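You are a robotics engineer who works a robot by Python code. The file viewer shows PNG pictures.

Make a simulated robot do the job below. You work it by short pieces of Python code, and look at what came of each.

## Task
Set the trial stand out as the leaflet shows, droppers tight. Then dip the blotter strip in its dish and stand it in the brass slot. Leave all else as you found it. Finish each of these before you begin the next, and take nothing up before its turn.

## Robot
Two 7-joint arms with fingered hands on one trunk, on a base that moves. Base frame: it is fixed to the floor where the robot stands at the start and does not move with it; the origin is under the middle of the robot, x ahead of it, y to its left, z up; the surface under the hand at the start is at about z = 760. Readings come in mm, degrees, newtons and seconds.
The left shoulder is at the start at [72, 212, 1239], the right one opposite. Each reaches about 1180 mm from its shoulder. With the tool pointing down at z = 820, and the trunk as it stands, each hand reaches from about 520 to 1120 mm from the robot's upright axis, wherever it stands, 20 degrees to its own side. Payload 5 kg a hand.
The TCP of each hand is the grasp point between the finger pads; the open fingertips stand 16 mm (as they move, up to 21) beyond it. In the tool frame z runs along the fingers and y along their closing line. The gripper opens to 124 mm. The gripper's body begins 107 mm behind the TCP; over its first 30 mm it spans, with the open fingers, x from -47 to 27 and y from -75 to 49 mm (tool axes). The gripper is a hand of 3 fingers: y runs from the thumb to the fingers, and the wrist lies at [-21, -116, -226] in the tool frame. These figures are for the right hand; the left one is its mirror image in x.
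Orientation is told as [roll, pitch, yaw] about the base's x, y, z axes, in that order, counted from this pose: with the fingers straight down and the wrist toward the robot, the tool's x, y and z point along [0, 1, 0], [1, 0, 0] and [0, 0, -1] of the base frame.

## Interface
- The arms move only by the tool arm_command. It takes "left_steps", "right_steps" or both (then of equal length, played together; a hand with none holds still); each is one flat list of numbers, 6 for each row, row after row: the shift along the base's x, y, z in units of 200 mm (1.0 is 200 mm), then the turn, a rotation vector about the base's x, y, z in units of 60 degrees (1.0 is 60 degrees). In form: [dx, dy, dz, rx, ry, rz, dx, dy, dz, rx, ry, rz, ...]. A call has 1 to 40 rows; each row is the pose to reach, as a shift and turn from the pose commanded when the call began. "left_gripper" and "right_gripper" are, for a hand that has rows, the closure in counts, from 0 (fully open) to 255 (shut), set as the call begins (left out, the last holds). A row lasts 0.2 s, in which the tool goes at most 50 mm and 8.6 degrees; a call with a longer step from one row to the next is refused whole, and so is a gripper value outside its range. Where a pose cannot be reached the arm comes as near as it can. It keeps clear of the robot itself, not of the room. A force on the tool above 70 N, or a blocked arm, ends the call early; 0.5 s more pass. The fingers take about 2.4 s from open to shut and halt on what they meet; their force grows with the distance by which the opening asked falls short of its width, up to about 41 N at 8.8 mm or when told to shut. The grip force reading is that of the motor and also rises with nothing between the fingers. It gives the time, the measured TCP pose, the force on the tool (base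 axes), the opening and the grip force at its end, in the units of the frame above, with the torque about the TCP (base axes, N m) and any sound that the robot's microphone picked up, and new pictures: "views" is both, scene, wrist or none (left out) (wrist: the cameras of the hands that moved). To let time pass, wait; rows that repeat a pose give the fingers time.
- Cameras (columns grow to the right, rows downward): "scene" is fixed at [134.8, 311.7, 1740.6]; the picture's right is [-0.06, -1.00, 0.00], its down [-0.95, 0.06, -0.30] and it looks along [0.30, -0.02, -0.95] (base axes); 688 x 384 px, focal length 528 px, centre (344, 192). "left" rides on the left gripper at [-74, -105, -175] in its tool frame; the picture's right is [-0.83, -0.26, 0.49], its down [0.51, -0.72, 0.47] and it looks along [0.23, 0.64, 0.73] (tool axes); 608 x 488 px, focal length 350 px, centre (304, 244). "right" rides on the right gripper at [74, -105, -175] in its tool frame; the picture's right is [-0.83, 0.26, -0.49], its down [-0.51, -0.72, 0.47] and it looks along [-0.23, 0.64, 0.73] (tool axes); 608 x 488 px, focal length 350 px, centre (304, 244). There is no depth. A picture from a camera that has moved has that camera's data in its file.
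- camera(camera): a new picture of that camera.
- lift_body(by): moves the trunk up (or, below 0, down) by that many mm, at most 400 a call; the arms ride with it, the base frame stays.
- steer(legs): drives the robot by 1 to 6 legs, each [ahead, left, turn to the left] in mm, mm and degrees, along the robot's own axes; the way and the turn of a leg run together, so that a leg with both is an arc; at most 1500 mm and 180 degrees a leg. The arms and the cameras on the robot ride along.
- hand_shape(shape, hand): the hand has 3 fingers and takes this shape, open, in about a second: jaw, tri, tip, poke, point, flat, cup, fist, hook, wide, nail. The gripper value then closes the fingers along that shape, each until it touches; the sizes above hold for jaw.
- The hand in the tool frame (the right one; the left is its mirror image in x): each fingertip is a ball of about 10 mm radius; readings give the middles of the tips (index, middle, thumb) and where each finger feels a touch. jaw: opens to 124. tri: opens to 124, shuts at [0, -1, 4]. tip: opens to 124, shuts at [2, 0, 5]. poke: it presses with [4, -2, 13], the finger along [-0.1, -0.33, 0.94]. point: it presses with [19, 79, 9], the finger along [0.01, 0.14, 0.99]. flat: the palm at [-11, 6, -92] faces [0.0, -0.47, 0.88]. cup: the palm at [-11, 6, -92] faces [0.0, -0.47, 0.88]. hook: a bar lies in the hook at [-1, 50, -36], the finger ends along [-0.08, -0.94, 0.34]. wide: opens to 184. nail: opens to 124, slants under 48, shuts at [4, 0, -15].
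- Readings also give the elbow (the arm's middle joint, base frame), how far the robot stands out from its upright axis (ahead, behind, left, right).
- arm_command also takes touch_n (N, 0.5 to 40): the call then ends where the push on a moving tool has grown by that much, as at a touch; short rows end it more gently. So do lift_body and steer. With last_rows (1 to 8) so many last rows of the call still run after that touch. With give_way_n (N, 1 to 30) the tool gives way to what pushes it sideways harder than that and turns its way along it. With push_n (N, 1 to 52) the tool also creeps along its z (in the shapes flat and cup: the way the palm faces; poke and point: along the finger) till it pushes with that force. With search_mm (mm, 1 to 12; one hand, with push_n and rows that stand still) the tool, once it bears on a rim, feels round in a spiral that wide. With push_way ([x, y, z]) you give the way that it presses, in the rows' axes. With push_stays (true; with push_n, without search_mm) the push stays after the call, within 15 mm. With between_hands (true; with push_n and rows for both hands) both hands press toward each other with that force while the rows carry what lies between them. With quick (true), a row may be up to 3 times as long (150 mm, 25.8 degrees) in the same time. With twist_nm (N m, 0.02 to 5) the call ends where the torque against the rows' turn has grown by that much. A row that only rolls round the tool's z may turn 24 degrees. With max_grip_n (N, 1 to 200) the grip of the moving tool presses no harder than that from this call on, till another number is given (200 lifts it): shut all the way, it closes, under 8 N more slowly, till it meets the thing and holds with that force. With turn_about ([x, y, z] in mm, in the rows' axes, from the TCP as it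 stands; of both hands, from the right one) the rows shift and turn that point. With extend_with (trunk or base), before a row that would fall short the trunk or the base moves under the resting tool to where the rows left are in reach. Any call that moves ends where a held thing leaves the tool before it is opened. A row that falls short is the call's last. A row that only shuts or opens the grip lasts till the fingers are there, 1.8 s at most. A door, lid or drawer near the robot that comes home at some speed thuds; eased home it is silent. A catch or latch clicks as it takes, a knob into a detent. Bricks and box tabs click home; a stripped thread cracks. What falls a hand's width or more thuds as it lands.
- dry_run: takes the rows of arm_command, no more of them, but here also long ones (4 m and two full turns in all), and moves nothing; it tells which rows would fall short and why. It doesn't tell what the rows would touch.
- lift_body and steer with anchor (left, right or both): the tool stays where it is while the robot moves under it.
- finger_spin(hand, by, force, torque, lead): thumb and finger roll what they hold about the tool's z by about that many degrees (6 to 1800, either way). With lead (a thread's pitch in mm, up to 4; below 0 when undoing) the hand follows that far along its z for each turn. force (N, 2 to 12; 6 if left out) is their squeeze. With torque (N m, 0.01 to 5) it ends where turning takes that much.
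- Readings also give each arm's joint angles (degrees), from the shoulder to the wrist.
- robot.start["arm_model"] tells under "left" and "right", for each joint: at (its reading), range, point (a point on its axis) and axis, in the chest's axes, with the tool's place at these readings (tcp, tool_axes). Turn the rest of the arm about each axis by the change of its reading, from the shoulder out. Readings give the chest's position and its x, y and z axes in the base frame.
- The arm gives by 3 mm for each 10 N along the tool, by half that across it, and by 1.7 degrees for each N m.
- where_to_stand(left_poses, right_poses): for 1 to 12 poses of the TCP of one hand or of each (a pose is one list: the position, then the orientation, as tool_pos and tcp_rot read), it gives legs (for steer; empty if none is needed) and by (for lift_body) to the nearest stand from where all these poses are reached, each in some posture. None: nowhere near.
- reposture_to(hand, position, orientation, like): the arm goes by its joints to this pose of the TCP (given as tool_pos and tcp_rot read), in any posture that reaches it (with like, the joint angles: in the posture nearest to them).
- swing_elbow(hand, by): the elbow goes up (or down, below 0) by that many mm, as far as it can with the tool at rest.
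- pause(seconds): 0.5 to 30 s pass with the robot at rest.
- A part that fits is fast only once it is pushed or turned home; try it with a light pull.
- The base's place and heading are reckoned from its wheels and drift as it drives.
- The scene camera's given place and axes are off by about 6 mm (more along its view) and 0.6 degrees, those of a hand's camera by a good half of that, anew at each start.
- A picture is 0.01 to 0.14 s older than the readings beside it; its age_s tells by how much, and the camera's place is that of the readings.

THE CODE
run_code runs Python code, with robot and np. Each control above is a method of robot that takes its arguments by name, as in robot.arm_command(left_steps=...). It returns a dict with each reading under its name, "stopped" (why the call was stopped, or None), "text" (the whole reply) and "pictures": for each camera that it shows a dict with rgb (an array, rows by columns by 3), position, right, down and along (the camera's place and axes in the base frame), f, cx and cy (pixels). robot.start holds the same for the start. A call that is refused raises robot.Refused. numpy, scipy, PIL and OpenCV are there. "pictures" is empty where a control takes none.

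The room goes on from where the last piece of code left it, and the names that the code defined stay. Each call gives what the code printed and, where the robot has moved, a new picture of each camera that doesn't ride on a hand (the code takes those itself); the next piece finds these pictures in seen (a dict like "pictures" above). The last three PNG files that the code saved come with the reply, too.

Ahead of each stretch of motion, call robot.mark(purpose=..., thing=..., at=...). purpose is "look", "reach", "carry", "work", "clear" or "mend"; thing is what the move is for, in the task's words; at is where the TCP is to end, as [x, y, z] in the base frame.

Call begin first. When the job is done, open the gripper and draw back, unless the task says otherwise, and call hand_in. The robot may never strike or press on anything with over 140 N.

Request:
begin()

```text
The code runs in /workdir/runs/start0.
clock: 0.0
left_tool_pos: [466.6, 480.1, 933.2]
left_tcp_rot: [0.0, -0.1, 0.0]
left_wrist_force: [-0.3, -0.4, 0.4]
left_torque: [0.0, -0.01, 0.02]
left_finger_gap: 123.8
left_finger_force: 0.2
left_shape: jaw
left_fingertips: [[-8.8, 71.2, 4.4], [16.0, 72.4, 4.8], [-0.6, -71.7, 1.5]]
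left_joint angles: [2.2, 47.5, 38.5, 136.3, 55.6, -84.3, 14.1]
left_elbow: [-32.9, 579.2, 951.3]
right_tool_pos: [600.3, -3.1, 996.2]
right_tcp_rot: [0.0, 0.1, 0.1]
right_wrist_force: [-0.7, 0.0, -0.6]
right_torque: [0.0, 0.02, 0.06]
right_finger_gap: 123.4
right_finger_force: 0.1
right_shape: jaw
right_fingertips: [[8.6, 70.4, 3.9], [-16.6, 71.1, 5.5], [0.1, -72.0, 2.2]]
right_joint angles: [79.3, 25.8, -52.7, 130.1, 30.7, -115.2, 66.3]
right_elbow: [433.7, -393.2, 983.0]
trunk travel left (down, up): [-434.0, 130.0]
robot x, y, heading: [-0.3, -0.8, 0.3]
stands out: [697.0, 260.0, 669.0, 484.0]
chest position: [53.5, 0.0, 1248.9]
chest axes: [[0.8896, 0.0, -0.4566], [0.0, 1.0, 0.0], [0.4566, 0.0, 0.8896]]
at 0 s; pictures: scene
```

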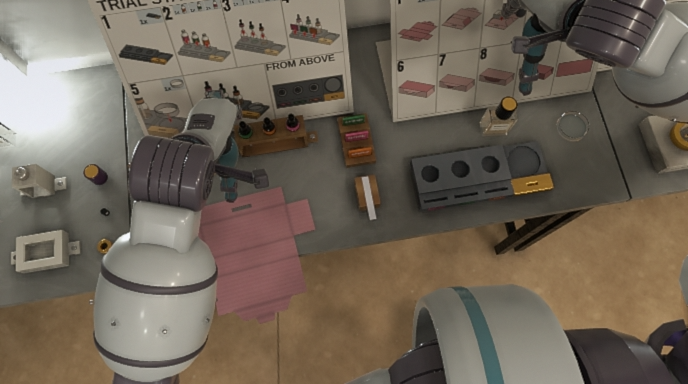

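```python
from PIL import Image
import os
print(robot.start.keys())
P={}
for c in ['scene','left','right']:
    r=robot.camera(camera=c)
    p=r['pictures'][c]
    P[c]=p
    print(c,{k:(v if k!='rgb' else v.shape) for k,v in p.items()})
    im=Image.fromarray(p['rgb'])
    im=im.resize((im.width*2,im.height*2),Image.LANCZOS)
    im.save(f'{c}.png')
print(robot.start['arm_model'])
```

```text
dict_keys(['stopped', 'text', 'clock', 'left_tool_pos', 'left_tcp_rot', 'left_wrist_force', 'left_torque', 'left_finger_gap', 'left_finger_force', 'left_shape', 'left_fingertips', 'left_joint angles', 'left_elbow', 'right_tool_pos', 'right_tcp_rot', 'right_wrist_force', 'right_torque', 'right_finger_gap', 'right_finger_force', 'right_shape', 'right_fingertips', 'right_joint angles', 'right_elbow', 'trunk travel left (down, up)', 'robot x, y, heading', 'stands out', 'chest position', 'chest axes', 'pictures', 'arm_model'])
scene {'position': array([ 134.8,  311.7, 1740.6]), 'right': array([-0.0584, -0.9983,  0.    ]), 'down': array([-0.9525,  0.0557, -0.2992]), 'along': array([ 0.2987, -0.0175, -0.9542]), 'f': 527.5, 'cx': 344.0, 'cy': 192.0, 'age_s': 0.06, 'rgb': (384, 688, 3)}
left {'position': array([ 362.5,  405.5, 1108. ]), 'right': array([-0.2614, -0.8302, -0.4924]), 'down': array([-0.7218,  0.5069, -0.4713]), 'along': array([ 0.6409,  0.2322, -0.7317]), 'f': 350.2, 'cx': 304.0, 'cy': 244.0, 'age_s': 0.025, 'rgb': (488, 608, 3)}
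right {'position': array([ 497.3,   71.7, 1171.3]), 'right': array([ 0.2621, -0.8309,  0.4908]), 'down': array([-0.7219, -0.5063, -0.4717]), 'along': array([ 0.6405, -0.2307, -0.7325]), 'f': 350.2, 'cx': 304.0, 'cy': 244.0, 'age_s': 0.031, 'rgb': (488, 608, 3)}
{'left': {'at': [2.21, 47.53, 38.46, 136.29, 55.59, -84.33, 14.14], 'range': [[-66.0, 170.0], [-23.0, 147.0], [-147.0, 147.0], [2.0, 144.0], [-164.0, 164.0], [-115.0, 115.0], [-172.0, 172.0]], 'point': [[20.0, 127.9, 0.0], [20.0, 211.7, 0.0], [23.7, 317.6, -96.8], [59.9, 579.7, -305.2], [152.4, 574.6, -192.6], [305.4, 501.6, 55.3], [354.9, 501.5, 31.3]], 'axis': [[0.0, -1.0, 0.0], [0.9993, 0.0, 0.0386], [-0.0261, -0.7377, 0.6746], [0.6439, -0.5286, -0.5531], [-0.5095, 0.2431, -0.8254], [-0.107, -0.9697, -0.2195], [-0.8999, 0.0006, 0.436]], 'slides': [False, False, False, False, False, False, False], 'tcp': [511.4, 480.1, -92.6], 'tool_axes': [[0.0005, 1.0, -0.0003], [0.8898, -0.0003, 0.4563], [0.4563, -0.0005, -0.8898]]}, 'right': {'at': [79.3, 25.81, -52.73, 130.09, 30.71, -115.17, 66.25], 'range': [[-66.0, 170.0], [-23.0, 147.0], [-147.0, 147.0], [2.0, 144.0], [-164.0, 164.0], [-115.0, 115.0], [-172.0, 172.0]], 'point': [[20.0, -128.0, 0.0], [20.0, -211.7, 0.0], [146.9, -274.2, -24.0], [459.4, -394.3, -60.9], [462.7, -272.6, 19.4], [395.7, -23.9, 173.6], [445.2, -23.9, 149.6]], 'axis': [[0.0, -1.0, 0.0], [-0.1857, 0.0, -0.9826], [0.8846, -0.4354, -0.1672], [-0.1113, -0.5451, 0.8309], [-0.2231, 0.8285, 0.5136], [0.3989, -0.4032, 0.8236], [0.8999, -0.0006, -0.4361]], 'slides': [False, False, False, False, False, False, False], 'tcp': [601.6, -2.6, 25.7], 'tool_axes': [[0.0008, 1.0, 0.0002], [0.8899, -0.0008, 0.4562], [0.4562, -0.0002, -0.8899]]}}
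at 0 s; pictures: scene.png, left.png, right.png
```

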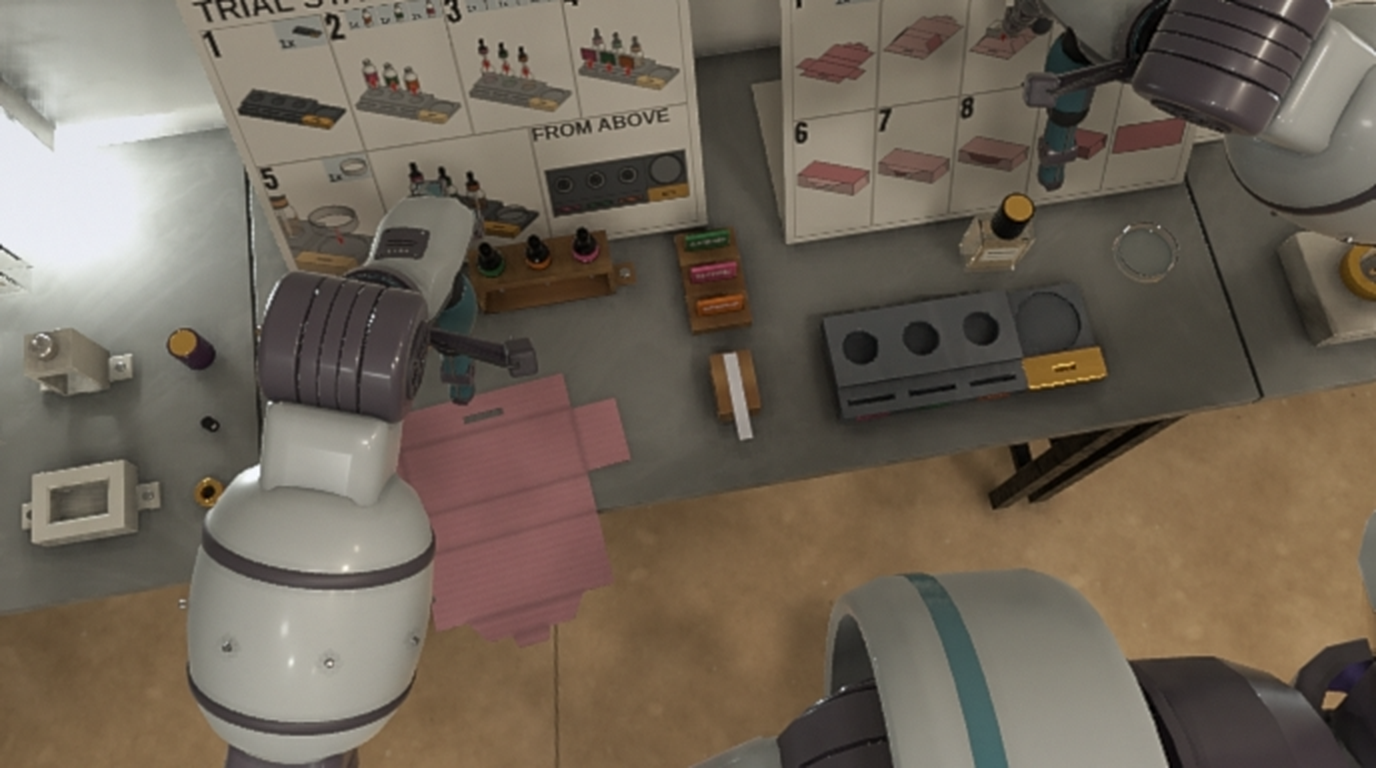

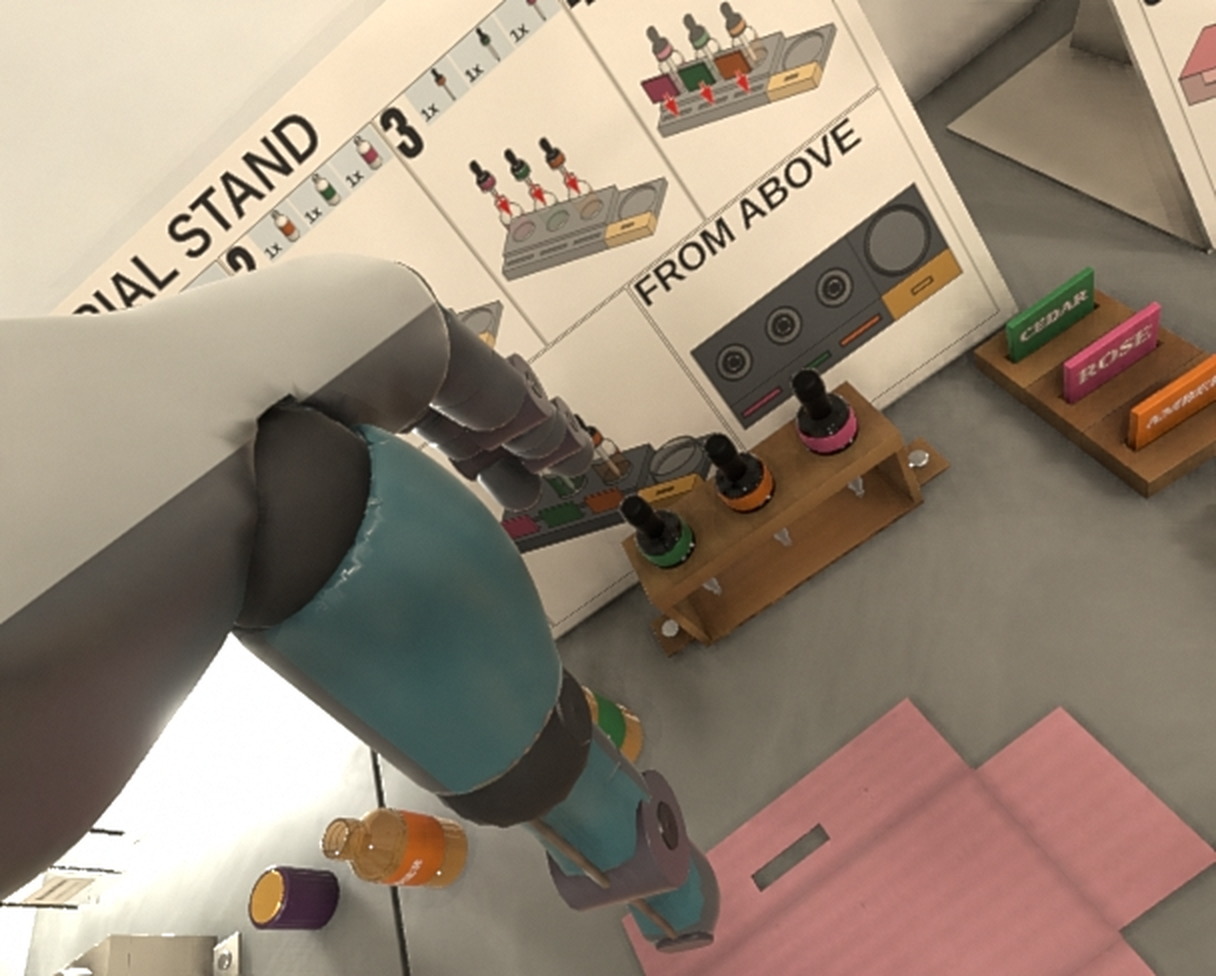

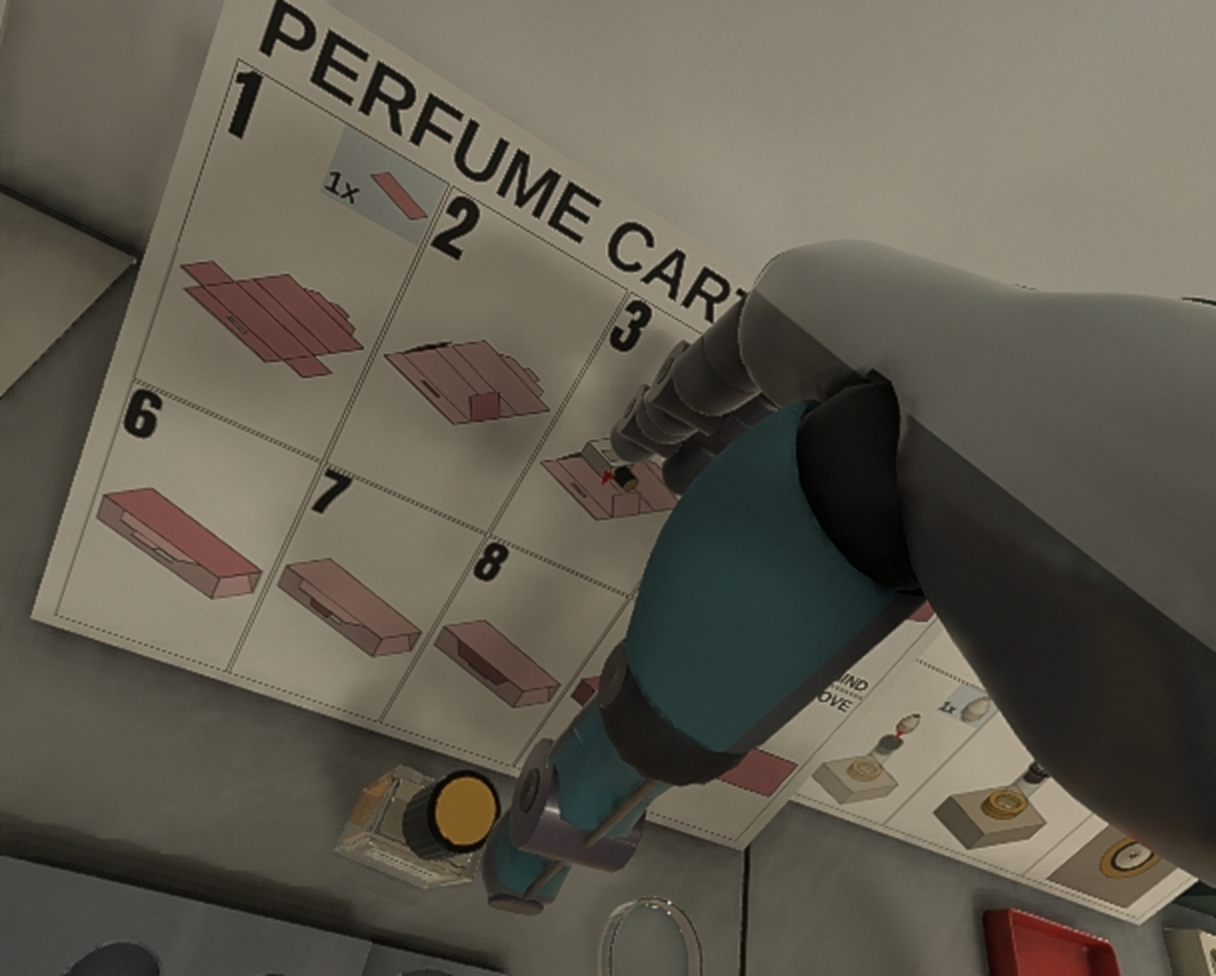

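```python
def crop(p,box,s,name):
    im=Image.fromarray(p['rgb'] if isinstance(p,dict) else p).crop(box)
    im=im.resize((int(im.width*s),int(im.height*s)),Image.BICUBIC)
    im.save(name)
crop(P['scene'],(80,0,370,160),5,'a.png')
crop(P['left'],(180,0,510,290),4,'b.png')
crop(P['scene'],(330,80,620,230),5,'c.png')
```

```text
at 0 s; pictures: a.png, b.png, c.png
```

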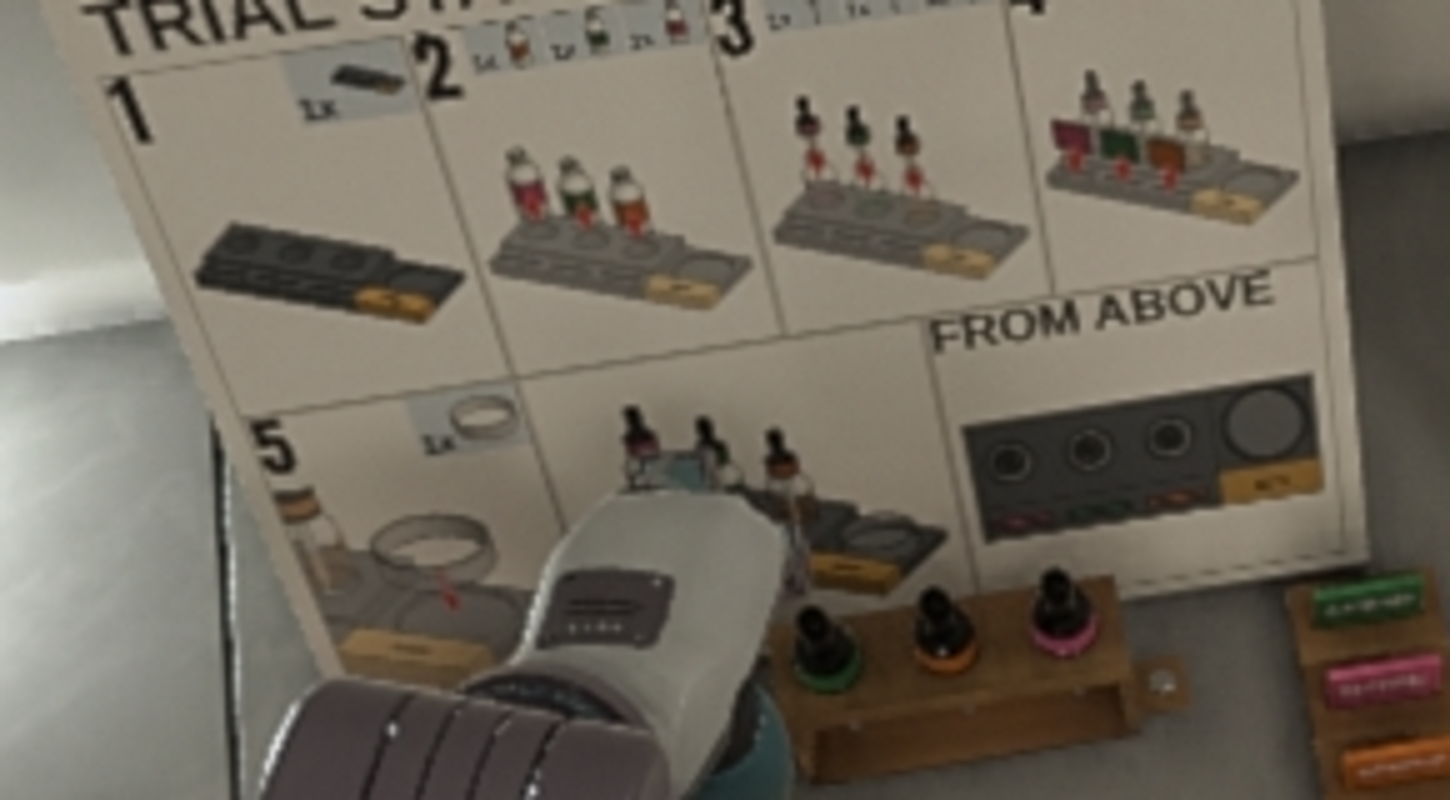

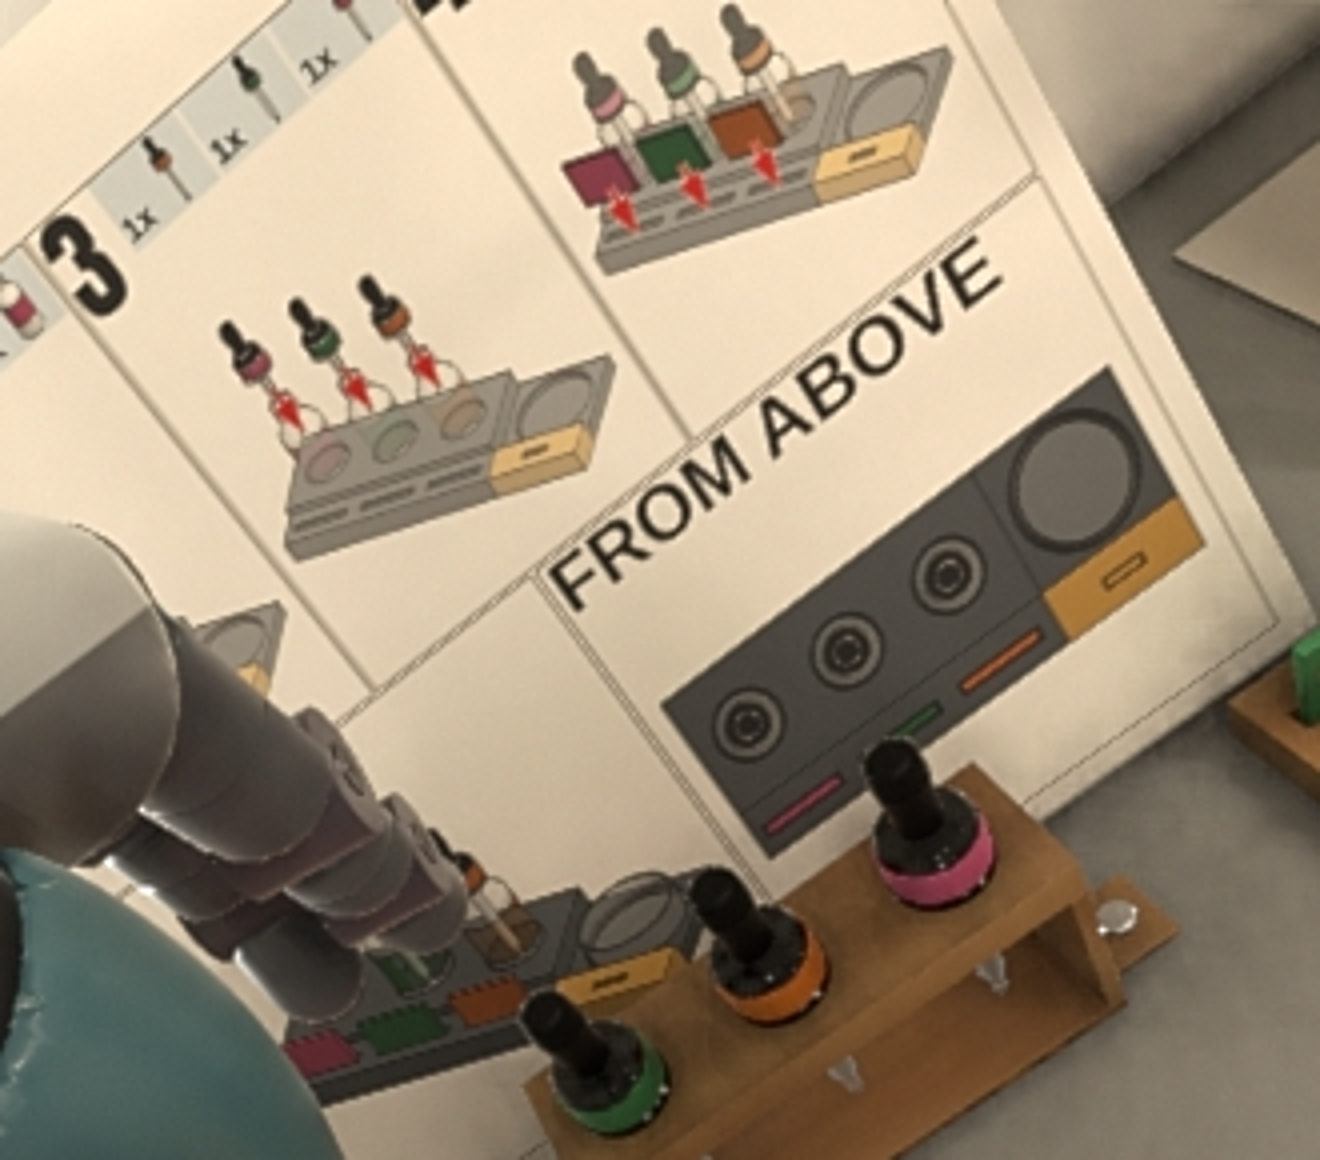

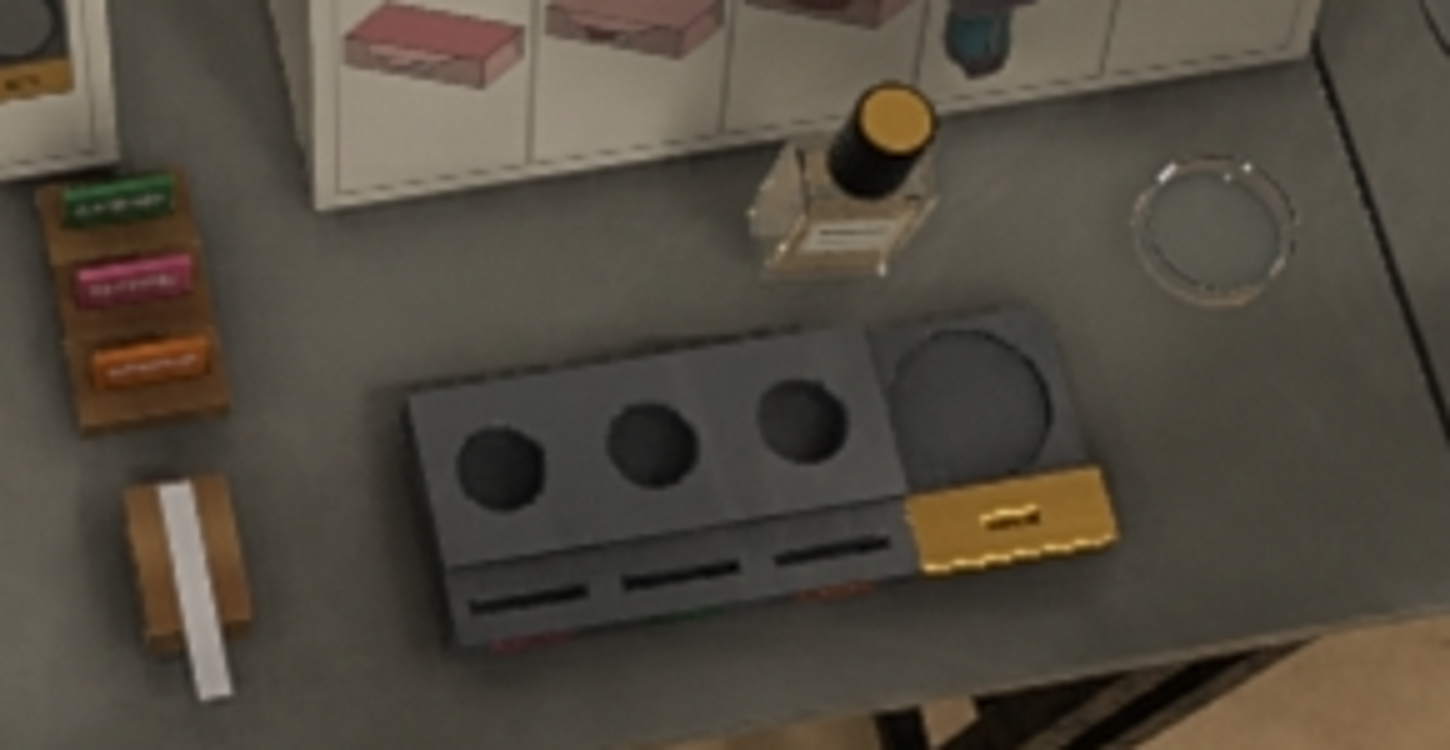

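```python
from scipy.spatial.transform import Rotation as Rot
np.set_printoptions(precision=1,suppress=True,linewidth=150)
def ray(p,u,v):
    d=np.array(p['along'])+(u-p['cx'])/p['f']*np.array(p['right'])+(v-p['cy'])/p['f']*np.array(p['down'])
    return np.array(p['position'],float),d/np.linalg.norm(d)
def onz(p,u,v,z):
    o,d=ray(p,u,v); return o+d*(z-o[2])/d[2]
def proj(p,X):
    d=np.array(X,float)-p['position']
    z=d@p['along']
    return np.array([p['cx']+p['f']*(d@p['right'])/z,p['cy']+p['f']*(d@p['down'])/z]).T
def tri(obs):
    A=np.zeros((3,3));b=np.zeros(3)
    R=[ray(p,u,v) for p,u,v in obs]
    for o,d in R:
        M=np.eye(3)-np.outer(d,d);A+=M;b+=M@o
    X=np.linalg.solve(A,b)
    return X,[round(float(np.linalg.norm(np.cross(X-o,d))),1) for o,d in R]
S=P['scene'];L=P['left'];Rr=P['right']
def c_(x,y): return (330+x/5,80+y/5)
def a_(x,y): return (80+x/5,0+y/5)
def b_(x,y): return (180+x/4,y/4)
print('dropper tops')
for s,l in [((813,622),(543,1012)),((933,603),(715,890)),((1055,585),(890,762))]:
    print(tri([(S,*a_(*s)),(L,*b_(*l))]))
print('screw',tri([(S,*a_(1163,683)),(L,*b_(1117,915))]))
print('carton corner',tri([(S,563/2,374/2),(L,908/2,698/2)]),tri([(S,615/2,399/2),(L,1061/2,707/2)]))
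print('perfume cap',tri([(S,*c_(896,118)),(Rr,466/2,810/2)]))
print('purple cap',tri([(S,184/2,342/2),(L,266/2,898/2)]))
print('cedar tag corner',tri([(S,*c_(172,175)),(L,1092/2,269/2)]))
print('rose tag corner',tri([(S,*c_(190,255)),(L,1158/2,304/2)]))
for n,q,z in [('h1',(502,467),790),('h2',(652,445),790),('h3',(802,421),790),('dishseat',(970,405),775),('slot',(1010,520),780),('dish',(1215,230),770),('s1',(528,600),780),('s2',(680,575),780),('s3',(832,550),780),('strip far',(175,485),785),('strip near',(215,697),785),('tagC',(118,182),800),('tagR',(133,263),800),('tagA',(150,347),800)]:
    print(n,onz(S,*c_(*q),z))
print('amber',onz(L,450/2,850/2,760),'green',onz(L,625/2,735/2,760))
print('edge',onz(S,600/2,512/2,760),onz(S,1258/2,400/2,760),onz(S,0,612/2,760))
print('leaflet bottom',onz(S,707/2,225/2,760),onz(S,787/2,243/2,760),onz(S,1187/2,185/2,760))
```

```text
dropper tops
(array([532.6, 465.7, 897.2]), [0.0, 0.0])
(array([538.8, 424.6, 894.5]), [0.4, 0.4])
(array([545.7, 382.8, 891.1]), [1.5, 1.5])
screw (array([551.5, 350.2, 788.8]), [2.1, 2.1])
carton corner (array([465.4, 415.8, 745.7]), [1.7, 1.7]) (array([431.8, 364.3, 762.4]), [2.0, 2.0])
perfume cap (array([580. , -28. , 827.7]), [3.2, 3.2])
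purple cap (array([493. , 760. , 816.7]), [0.8, 0.8])
cedar tag corner (array([578.5, 246.9, 815.3]), [1.1, 1.1])
rose tag corner (array([545.2, 242.3, 814.8]), [1.5, 1.5])
h1 [459.9 127.4 790. ]
h2 [465.4  69.1 790. ]
h3 [471.8  10.3 790. ]
dishseat [479.9 -60.9 775. ]
slot [430.5 -66.7 780. ]
dish [ 550.4 -173.   770. ]
s1 [409.4 121.3 780. ]
s2 [416.   62.4 780. ]
s3 [422.5   3.1 780. ]
strip far [461.6 252.3 785. ]
strip near [377.2 243.2 785. ]
tagC [582.9 266.6 800. ]
tagR [548.2 263.  800. ]
tagA [512.9 258.8 800. ]
amber [494.1 679.9 760. ] green [507.8 555.  760. ]
edge [320.9 383.5 760. ] [ 393.3 -257.   760. ] [260.8 933.  760. ]
leaflet bottom [610.7 264.4 760. ] [585.9 184.5 760. ] [ 627.1 -234.6  760. ]
at 0 s; pictures: none, as the robot has not moved
```

```python
from scipy.optimize import least_squares
AM=robot.start['arm_model']
R0=np.array([[0,1,0],[1,0,0],[0,0,-1]],float).T  # columns tool axes
def rpy2R(rpy): return Rot.from_euler('xyz',rpy,degrees=True).as_matrix()@R0
def R2rpy(R): return Rot.from_matrix(R@R0.T).as_euler('xyz',degrees=True)
def fk_chest(h,q):
    m=AM[h]; Rm=np.eye(3); t=np.zeros(3); pts=[]
    for i in range(7):
        p=np.array(m['point'][i]);a=np.array(m['axis'][i]);a=a/np.linalg.norm(a)
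        pts.append(Rm@p+t)
        Ri=Rot.from_rotvec(a*np.radians(q[i]-m['at'][i])).as_matrix()
        t=t+Rm@(p-Ri@p); Rm=Rm@Ri
    return Rm@np.array(m['tcp'])+t, Rm@np.array(m['tool_axes']).T, pts
C0=np.array(robot.start['chest position']);CA0=np.array(robot.start['chest axes']).T
def chest_for(bx,by,hd,dz=0):
    Rz=Rot.from_euler('z',hd,degrees=True).as_matrix()
    return Rz@C0+np.array([bx,by,dz]),Rz@CA0
def ik(h,pos,R,ch,q0=None,w=0.02):
    c,A=ch; pc=A.T@(np.array(pos)-c); Rc=A.T@R
    rg=np.array(AM[h]['range']); 
    if q0 is None: q0=np.array([30,35,0,100,20,-70,20.])
    q0=np.clip(q0,rg[:,0]+1,rg[:,1]-1)
    def f(q):
        p,Rq,_=fk_chest(h,q)
        return np.r_[p-pc,5*np.degrees(Rot.from_matrix(Rq@Rc.T).as_rotvec()),w*(q-q0)]
    s=least_squares(f,q0,bounds=(rg[:,0],rg[:,1]))
    pts=fk_chest(h,s.x)[2]
    return s.x,np.linalg.norm(s.fun[:6]),A@pts[3]+c,A@pts[5]+c
print(fk_chest('left',AM['left']['at'])[0])
for bx,by in [(-150,200),(-250,200),(-300,200)]:
    ch=chest_for(bx,by,6.4)
    print('---',bx,by)
    for h,n,pos,rpy in [('left','amber',(494,680,810),(0,0,6)),('left','h1',(460,127,815),(0,0,6)),('left','h3',(472,10,815),(0,0,6)),('left','h3 hi',(472,10,930),(0,0,6)),('left','h3 -40',(472,10,930),(0,0,-40)),('left','drop',(540,425,950),(0,0,6)),('left','tag',(513,259,810),(0,0,6)),('left','strip',(385,243,785),(0,-90,6)),('right','dish',(550,-173,775),(0,0,6)),('right','hold',(460,127,805),(0,-60,6)),('right','strip',(385,243,785),(0,-90,6))]:
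        q,e,el,wr=ik(h,pos,rpy2R(rpy),ch)
        print(h,n,q,round(e,1),el)
# leaflet plane
print(tri([(S,*a_(1311,377)),(L,*b_(1110,367))]),tri([(S,*a_(965,427)),(L,*b_(663,706))]),tri([(S,*a_(1316,258)),(L,*b_(1035,178))]),tri([(S,*a_(1088,75)),(L,*b_(583,58))]),tri([(S,*a_(802,100)),(L,*b_(228,325))]))
```

```text
[511.4 480.1 -92.6]
--- -150 200
left amber [ 37.2  38.3  -1.3 110.   33.8 -78.6  13.1] 0.0 [-35.4 723.8 876. ]
left h1 [  42.8   -5.6  -41.2  113.8  -18.  -100.1   34.4] 0.0 [ 57.9 366.  790.8]
left h3 [ 45.6 -15.5 -46.8 101.4 -24.  -98.3  39.7] 0.0 [ 80.1 285.2 816.7]
left h3 hi [  55.   -18.2  -46.6  105.8  -20.4 -111.4   38.2] 0.0 [145.5 270.7 856.8]
left h3 -40 [ 61.1  -7.8 -43.9 108.3  17.3 -99.2  10. ] 0.0 [189.3 361.3 863.5]
left drop [  58.2   18.1  -18.8  119.    15.9 -106.5   25.6] 0.0 [145.4 584.6 864.4]
left tag [ 45.7   4.5 -30.8 114.5  -5.4 -96.1  29.7] 0.0 [ 74.9 457.8 795.9]
left strip [  2.8  -7.5 -18.2  99.1   2.6  51.4 -20.9] 0.0 [-257.6  327.1  795. ]
right dish [ 28.5  40.8   3.9 110.5  36.4 -72.8  11.3] 0.0 [  23.5 -310.2  880.4]
right hold [ 16.8  34.9 -36.1 122.6 -77.5 -46.2  94.1] 0.0 [ -71.2 -262.2  836.8]
right strip [  2.2  -6.1 -15.9 100.7   3.2  51.  -19.1] 0.0 [-230.7   38.4  795.1]
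--- -250 200
left amber [ 50.5  32.5  -6.9  95.7  30.4 -77.6   8.7] 0.0 [-38.8 691.8 881.3]
left h1 [ 51.7  -7.7 -36.8 100.3 -13.4 -94.4  33.9] 0.0 [ 26.9 358.1 822.9]
left h3 [ 54.8 -17.6 -41.1  87.7 -19.2 -91.9  39.3] 0.0 [ 46.7 278.  854.8]
left h3 hi [  63.   -19.4  -40.5   92.1  -15.7 -103.4   37.9] 0.0 [ 97.4 269.9 896.2]
left h3 -40 [ 67.6 -10.1 -39.   93.4  20.  -92.3   4.1] 0.0 [131.1 348.9 902.4]
left drop [ 65.8  14.  -19.6 103.1  14.2 -99.6  21.9] 0.0 [101.6 557.5 896.1]
left tag [ 54.6   1.6 -28.6  99.5  -2.9 -90.2  28.2] 0.0 [ 44.3 442.5 829.3]
left strip [ 14.  -10.1 -15.8  90.7   3.   48.4 -20.2] 0.0 [-265.   317.5  774.9]
right dish [ 43.2  37.2  -2.3  95.8  35.  -72.3   6. ] 0.0 [  15.3 -273.2  882.5]
right hold [ 14.8  -4.7  -1.6 113.6  -4.7  -4.3  -0.4] 0.0 [-226.9   30.3  766.5]
right strip [ 13.1  -7.  -12.7  93.4   4.   47.3 -17.2] 0.0 [-243.4   54.3  771.6]
--- -300 200
left amber [ 56.7  29.4  -8.7  87.5  28.6 -76.1   6.2] 0.0 [-42.4 673.3 892.1]
left h1 [ 56.2  -9.  -34.8  92.6 -11.7 -90.9  33.5] 0.0 [  9.8 352.5 843.7]
left h3 [ 59.8 -18.9 -38.4  79.5 -17.3 -87.9  39.2] 0.0 [ 29.1 273.1 879.7]
left h3 hi [ 67.4 -20.2 -37.8  84.1 -13.8 -99.   37.7] 0.0 [ 72.6 267.7 921. ]
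left h3 -40 [ 71.2 -11.8 -36.5  84.8  20.8 -88.5   0.7] 0.0 [101.7 338.9 926.5]
left drop [ 69.9  11.8 -19.7  94.4  13.4 -95.6  20. ] 0.0 [ 79.6 542.5 916.9]
left tag [ 59.2  -0.  -27.6  91.1  -2.1 -86.6  27.3] 0.0 [ 28.  433.  851.1]
left strip [ 19.9 -11.1 -14.5  85.4   3.3  47.9 -20. ] 0.0 [-266.3  315.   771.5]
right dish [ 50.1  34.7  -4.4  87.4  33.9 -71.3   2.6] 0.0 [  10.3 -250.   890.1]
right hold [ 20.8  -4.1  -1.  108.2  -4.6  -4.9   0.3] 0.0 [-226.3   30.3  761.7]
right strip [ 18.8  -7.2 -11.3  88.8   4.4  46.4 -16.3] 0.0 [-246.9   60.4  766. ]
(array([641.4, 286.8, 860. ]), [1.8, 1.8]) (array([626. , 416.8, 861.5]), [1.2, 1.2]) (array([668.5, 283.1, 897.2]), [1.4, 1.4]) (array([698.2, 358.7, 969.2]), [0.4, 0.4]) (array([689.9, 455.1, 974.5]), [0.0, 0.0])
at 0 s; pictures: none, as the robot has not moved
```

```python
def st(r,hs=('left','right')):
    print('t',r['clock'],'stopped',r['stopped'])
    for h in hs:
        if h+'_tool_pos' in r:
            print(h,r[h+'_tool_pos'],r[h+'_tcp_rot'],'F',r[h+'_wrist_force'],'T',r.get(h+'_torque'),'gap',r[h+'_finger_gap'],'gf',r[h+'_finger_force'],'q',r.get(h+'_joint angles'))
robot.mark(purpose='reach',thing='bottles for the trial stand',at=[181,629,933])
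r=robot.steer(legs=[[-225,115,6.1]])
print(r['text'])
LOG=[]
def snap(cs=('left','right'),s=2,save=True):
    out={}
    for c in cs:
        r=robot.camera(camera=c); p=r['pictures'][c]; p=dict(p); p['cam']=c; p['r']={k:v for k,v in r.items() if k not in('pictures',)}
        LOG.append(p); out[c]=p; print(c,'idx',len(LOG)-1)
        if save:
            im=Image.fromarray(p['rgb']); im.resize((im.width*s,im.height*s),Image.BICUBIC).save(c+'.png')
    return out
o=snap(('scene','left','right'))
print(o['scene']['position'],o['scene']['r'].keys())
```

```text
clock: 2.5
left_tool_pos: [174.9, 634.2, 931.6]
left_tcp_rot: [-0.1, 0.1, 6.7]
left_wrist_force: [0.1, 0.1, -0.1]
left_torque: [0.02, 0.03, 0.0]
left_finger_gap: 123.5
left_finger_force: 0.0
left_shape: jaw
left_fingertips: [[-8.8, 71.2, 4.4], [16.0, 72.4, 4.8], [-0.6, -71.7, 1.5]]
left_joint angles: [2.2, 47.5, 38.5, 136.3, 55.6, -84.3, 14.1]
left_elbow: [-334.2, 675.3, 949.9]
right_tool_pos: [365.3, 170.9, 996.8]
right_tcp_rot: [-0.1, 0.1, 6.8]
right_wrist_force: [0.4, -0.5, -0.3]
right_torque: [0.01, 0.01, 0.0]
right_finger_gap: 123.4
right_finger_force: 0.0
right_shape: jaw
right_fingertips: [[8.6, 70.4, 3.9], [-16.6, 71.1, 5.5], [0.1, -72.0, 2.2]]
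right_joint angles: [79.3, 25.8, -52.7, 130.1, 30.7, -115.2, 66.3]
right_elbow: [245.8, -236.9, 983.3]
trunk travel left (down, up): [-434.0, 130.0]
robot x, y, heading: [-233.3, 103.4, 6.7]
stands out: [697.0, 260.0, 669.0, 484.0]
chest position: [-178.8, 111.1, 1247.8]
chest axes: [[0.8832, 0.1048, -0.4572], [-0.1176, 0.9931, 0.0003], [0.454, 0.0535, 0.8894]]
scene idx 0
left idx 1
right idx 2
[ 134.8  311.7 1740.6] dict_keys(['stopped', 'text', 'taken'])
at 2 s; pictures: scene, scene.png, left.png, right.png
```

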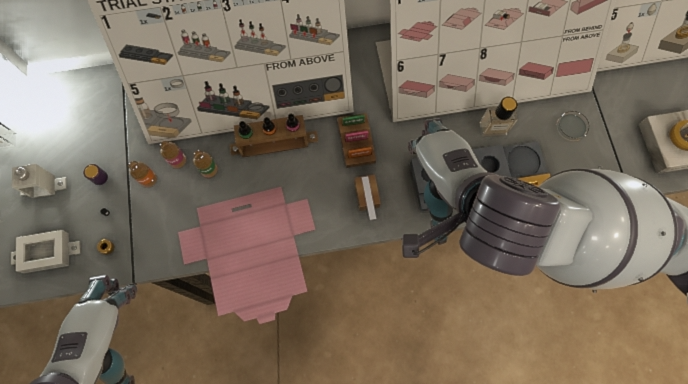

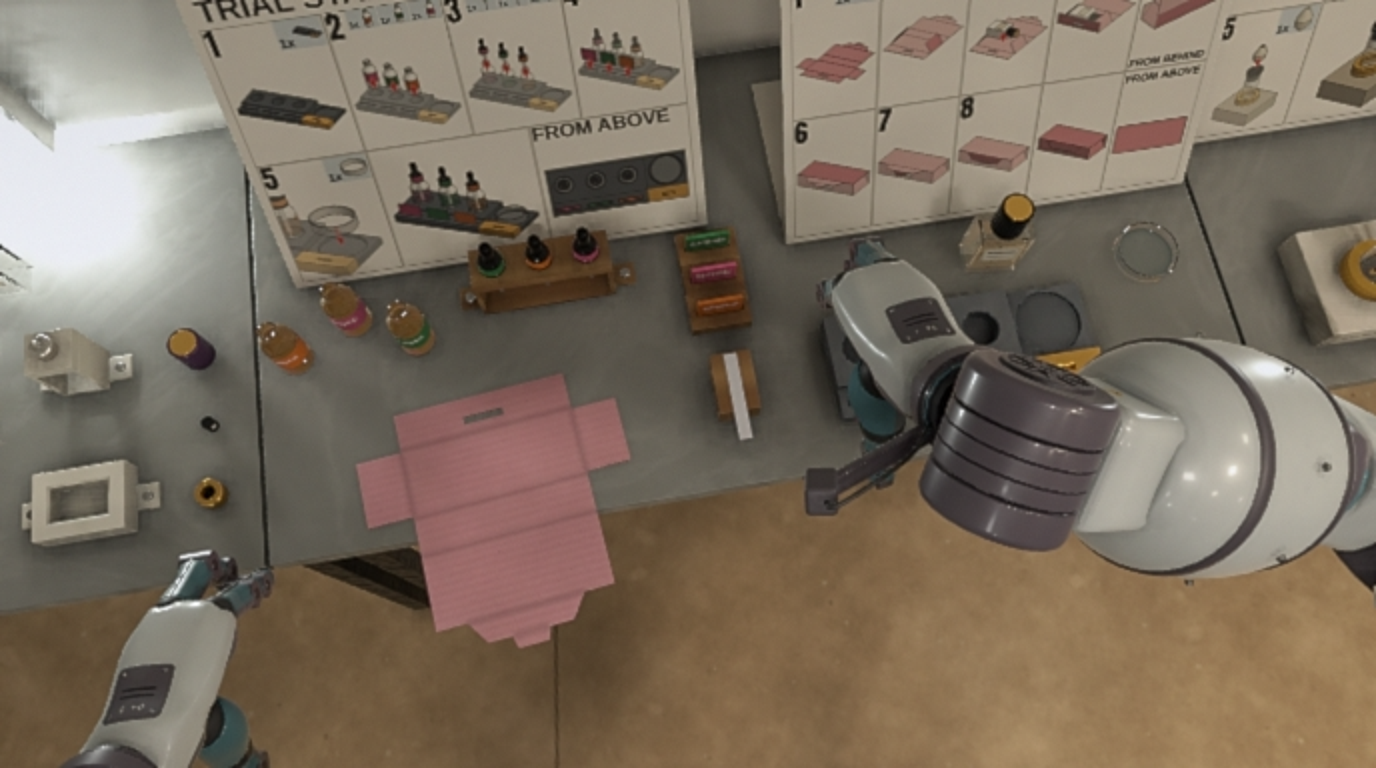

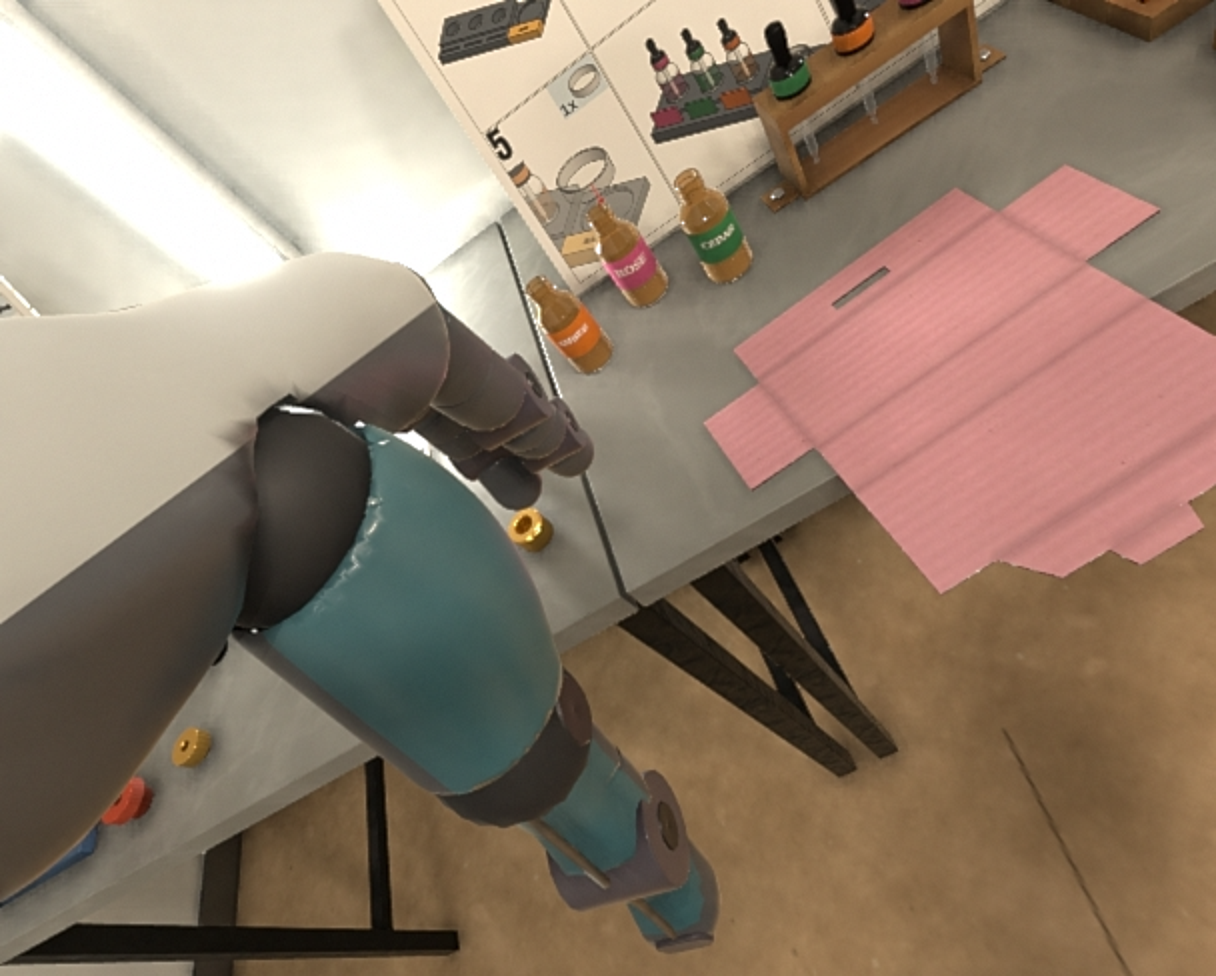

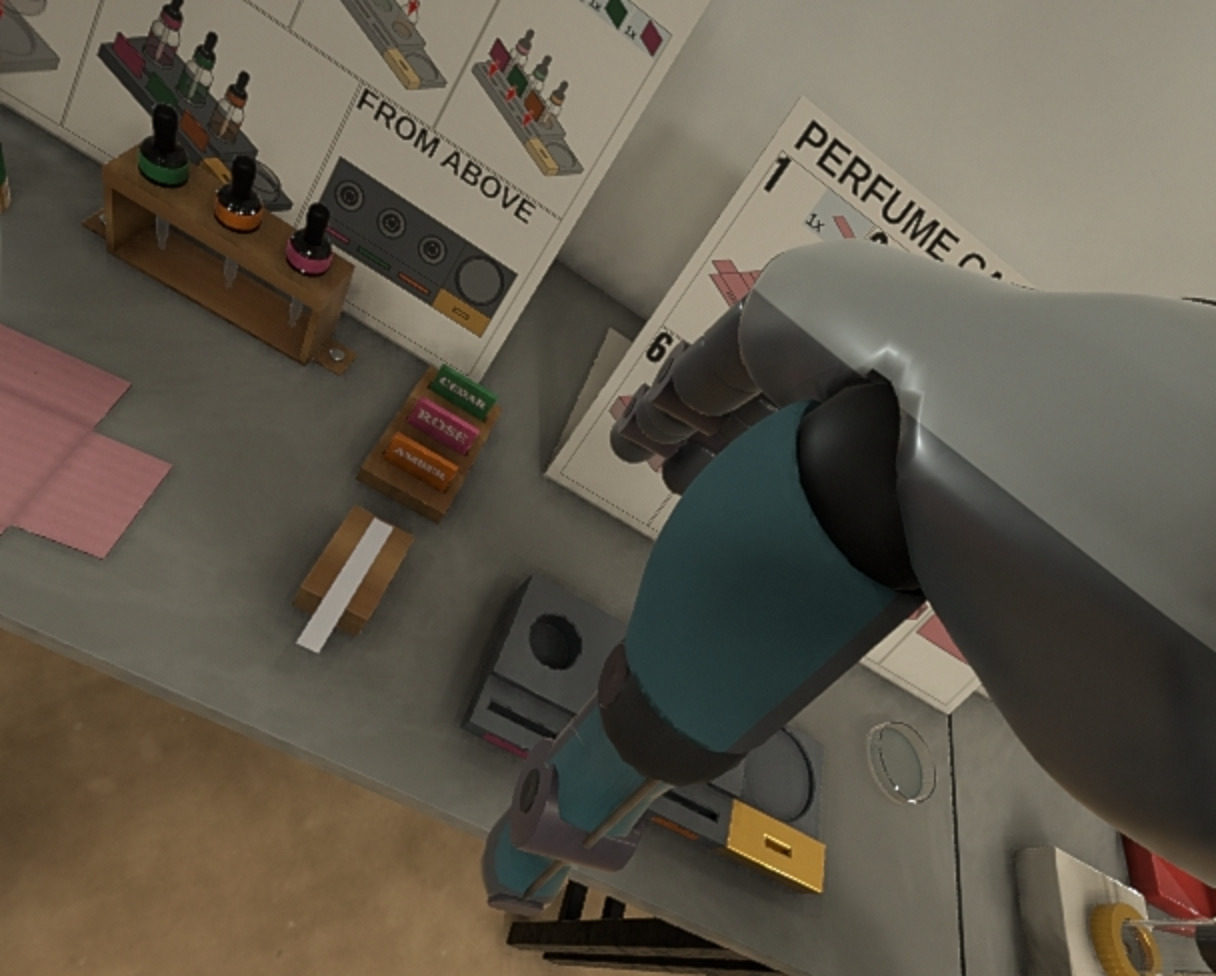

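```python
from PIL import ImageDraw
import cv2
def zoom(p,box,s,name,marks=(),gain=1.0,grid=10,gamma=1.0):
    a=p['rgb'].astype(float)/255
    a=(np.clip(a*gain,0,1)**gamma*255).astype(np.uint8)
    im=Image.fromarray(a).crop(box)
    im=im.resize((int(im.width*s),int(im.height*s)),Image.BICUBIC)
    d=ImageDraw.Draw(im)
    if grid:
        for x in range((box[0]//grid+1)*grid,box[2],grid):
            X=(x-box[0])*s; d.line([X,0,X,8],fill='yellow')
            if x%(2*grid)==0: d.text((X+2,8),str(x),fill='yellow')
        for y in range((box[1]//grid+1)*grid,box[3],grid):
            Y=(y-box[1])*s; d.line([0,Y,8,Y],fill='yellow')
            if y%(2*grid)==0: d.text((10,Y-5),str(y),fill='yellow')
    for m in marks:
        m=np.atleast_2d(m)
        for u,v in m:
            X=(u-box[0])*s;Y=(v-box[1])*s
            if len(m)>4: d.ellipse([X-1,Y-1,X+1,Y+1],fill='cyan')
            else: d.line([X-5,Y,X+5,Y],fill='cyan'); d.line([X,Y-5,X,Y+5],fill='cyan')
    im.save(name)
S1,L1,R1=LOG[0],LOG[1],LOG[2]
zoom(L1,(250,0,510,200),5,'a.png')
zoom(R1,(130,170,330,400),5,'b.png',gain=1.5)
zoom(R1,(310,330,490,460),7,'c.png',gain=1.5)
```

```text
at 2 s; pictures: a.png, b.png, c.png
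```

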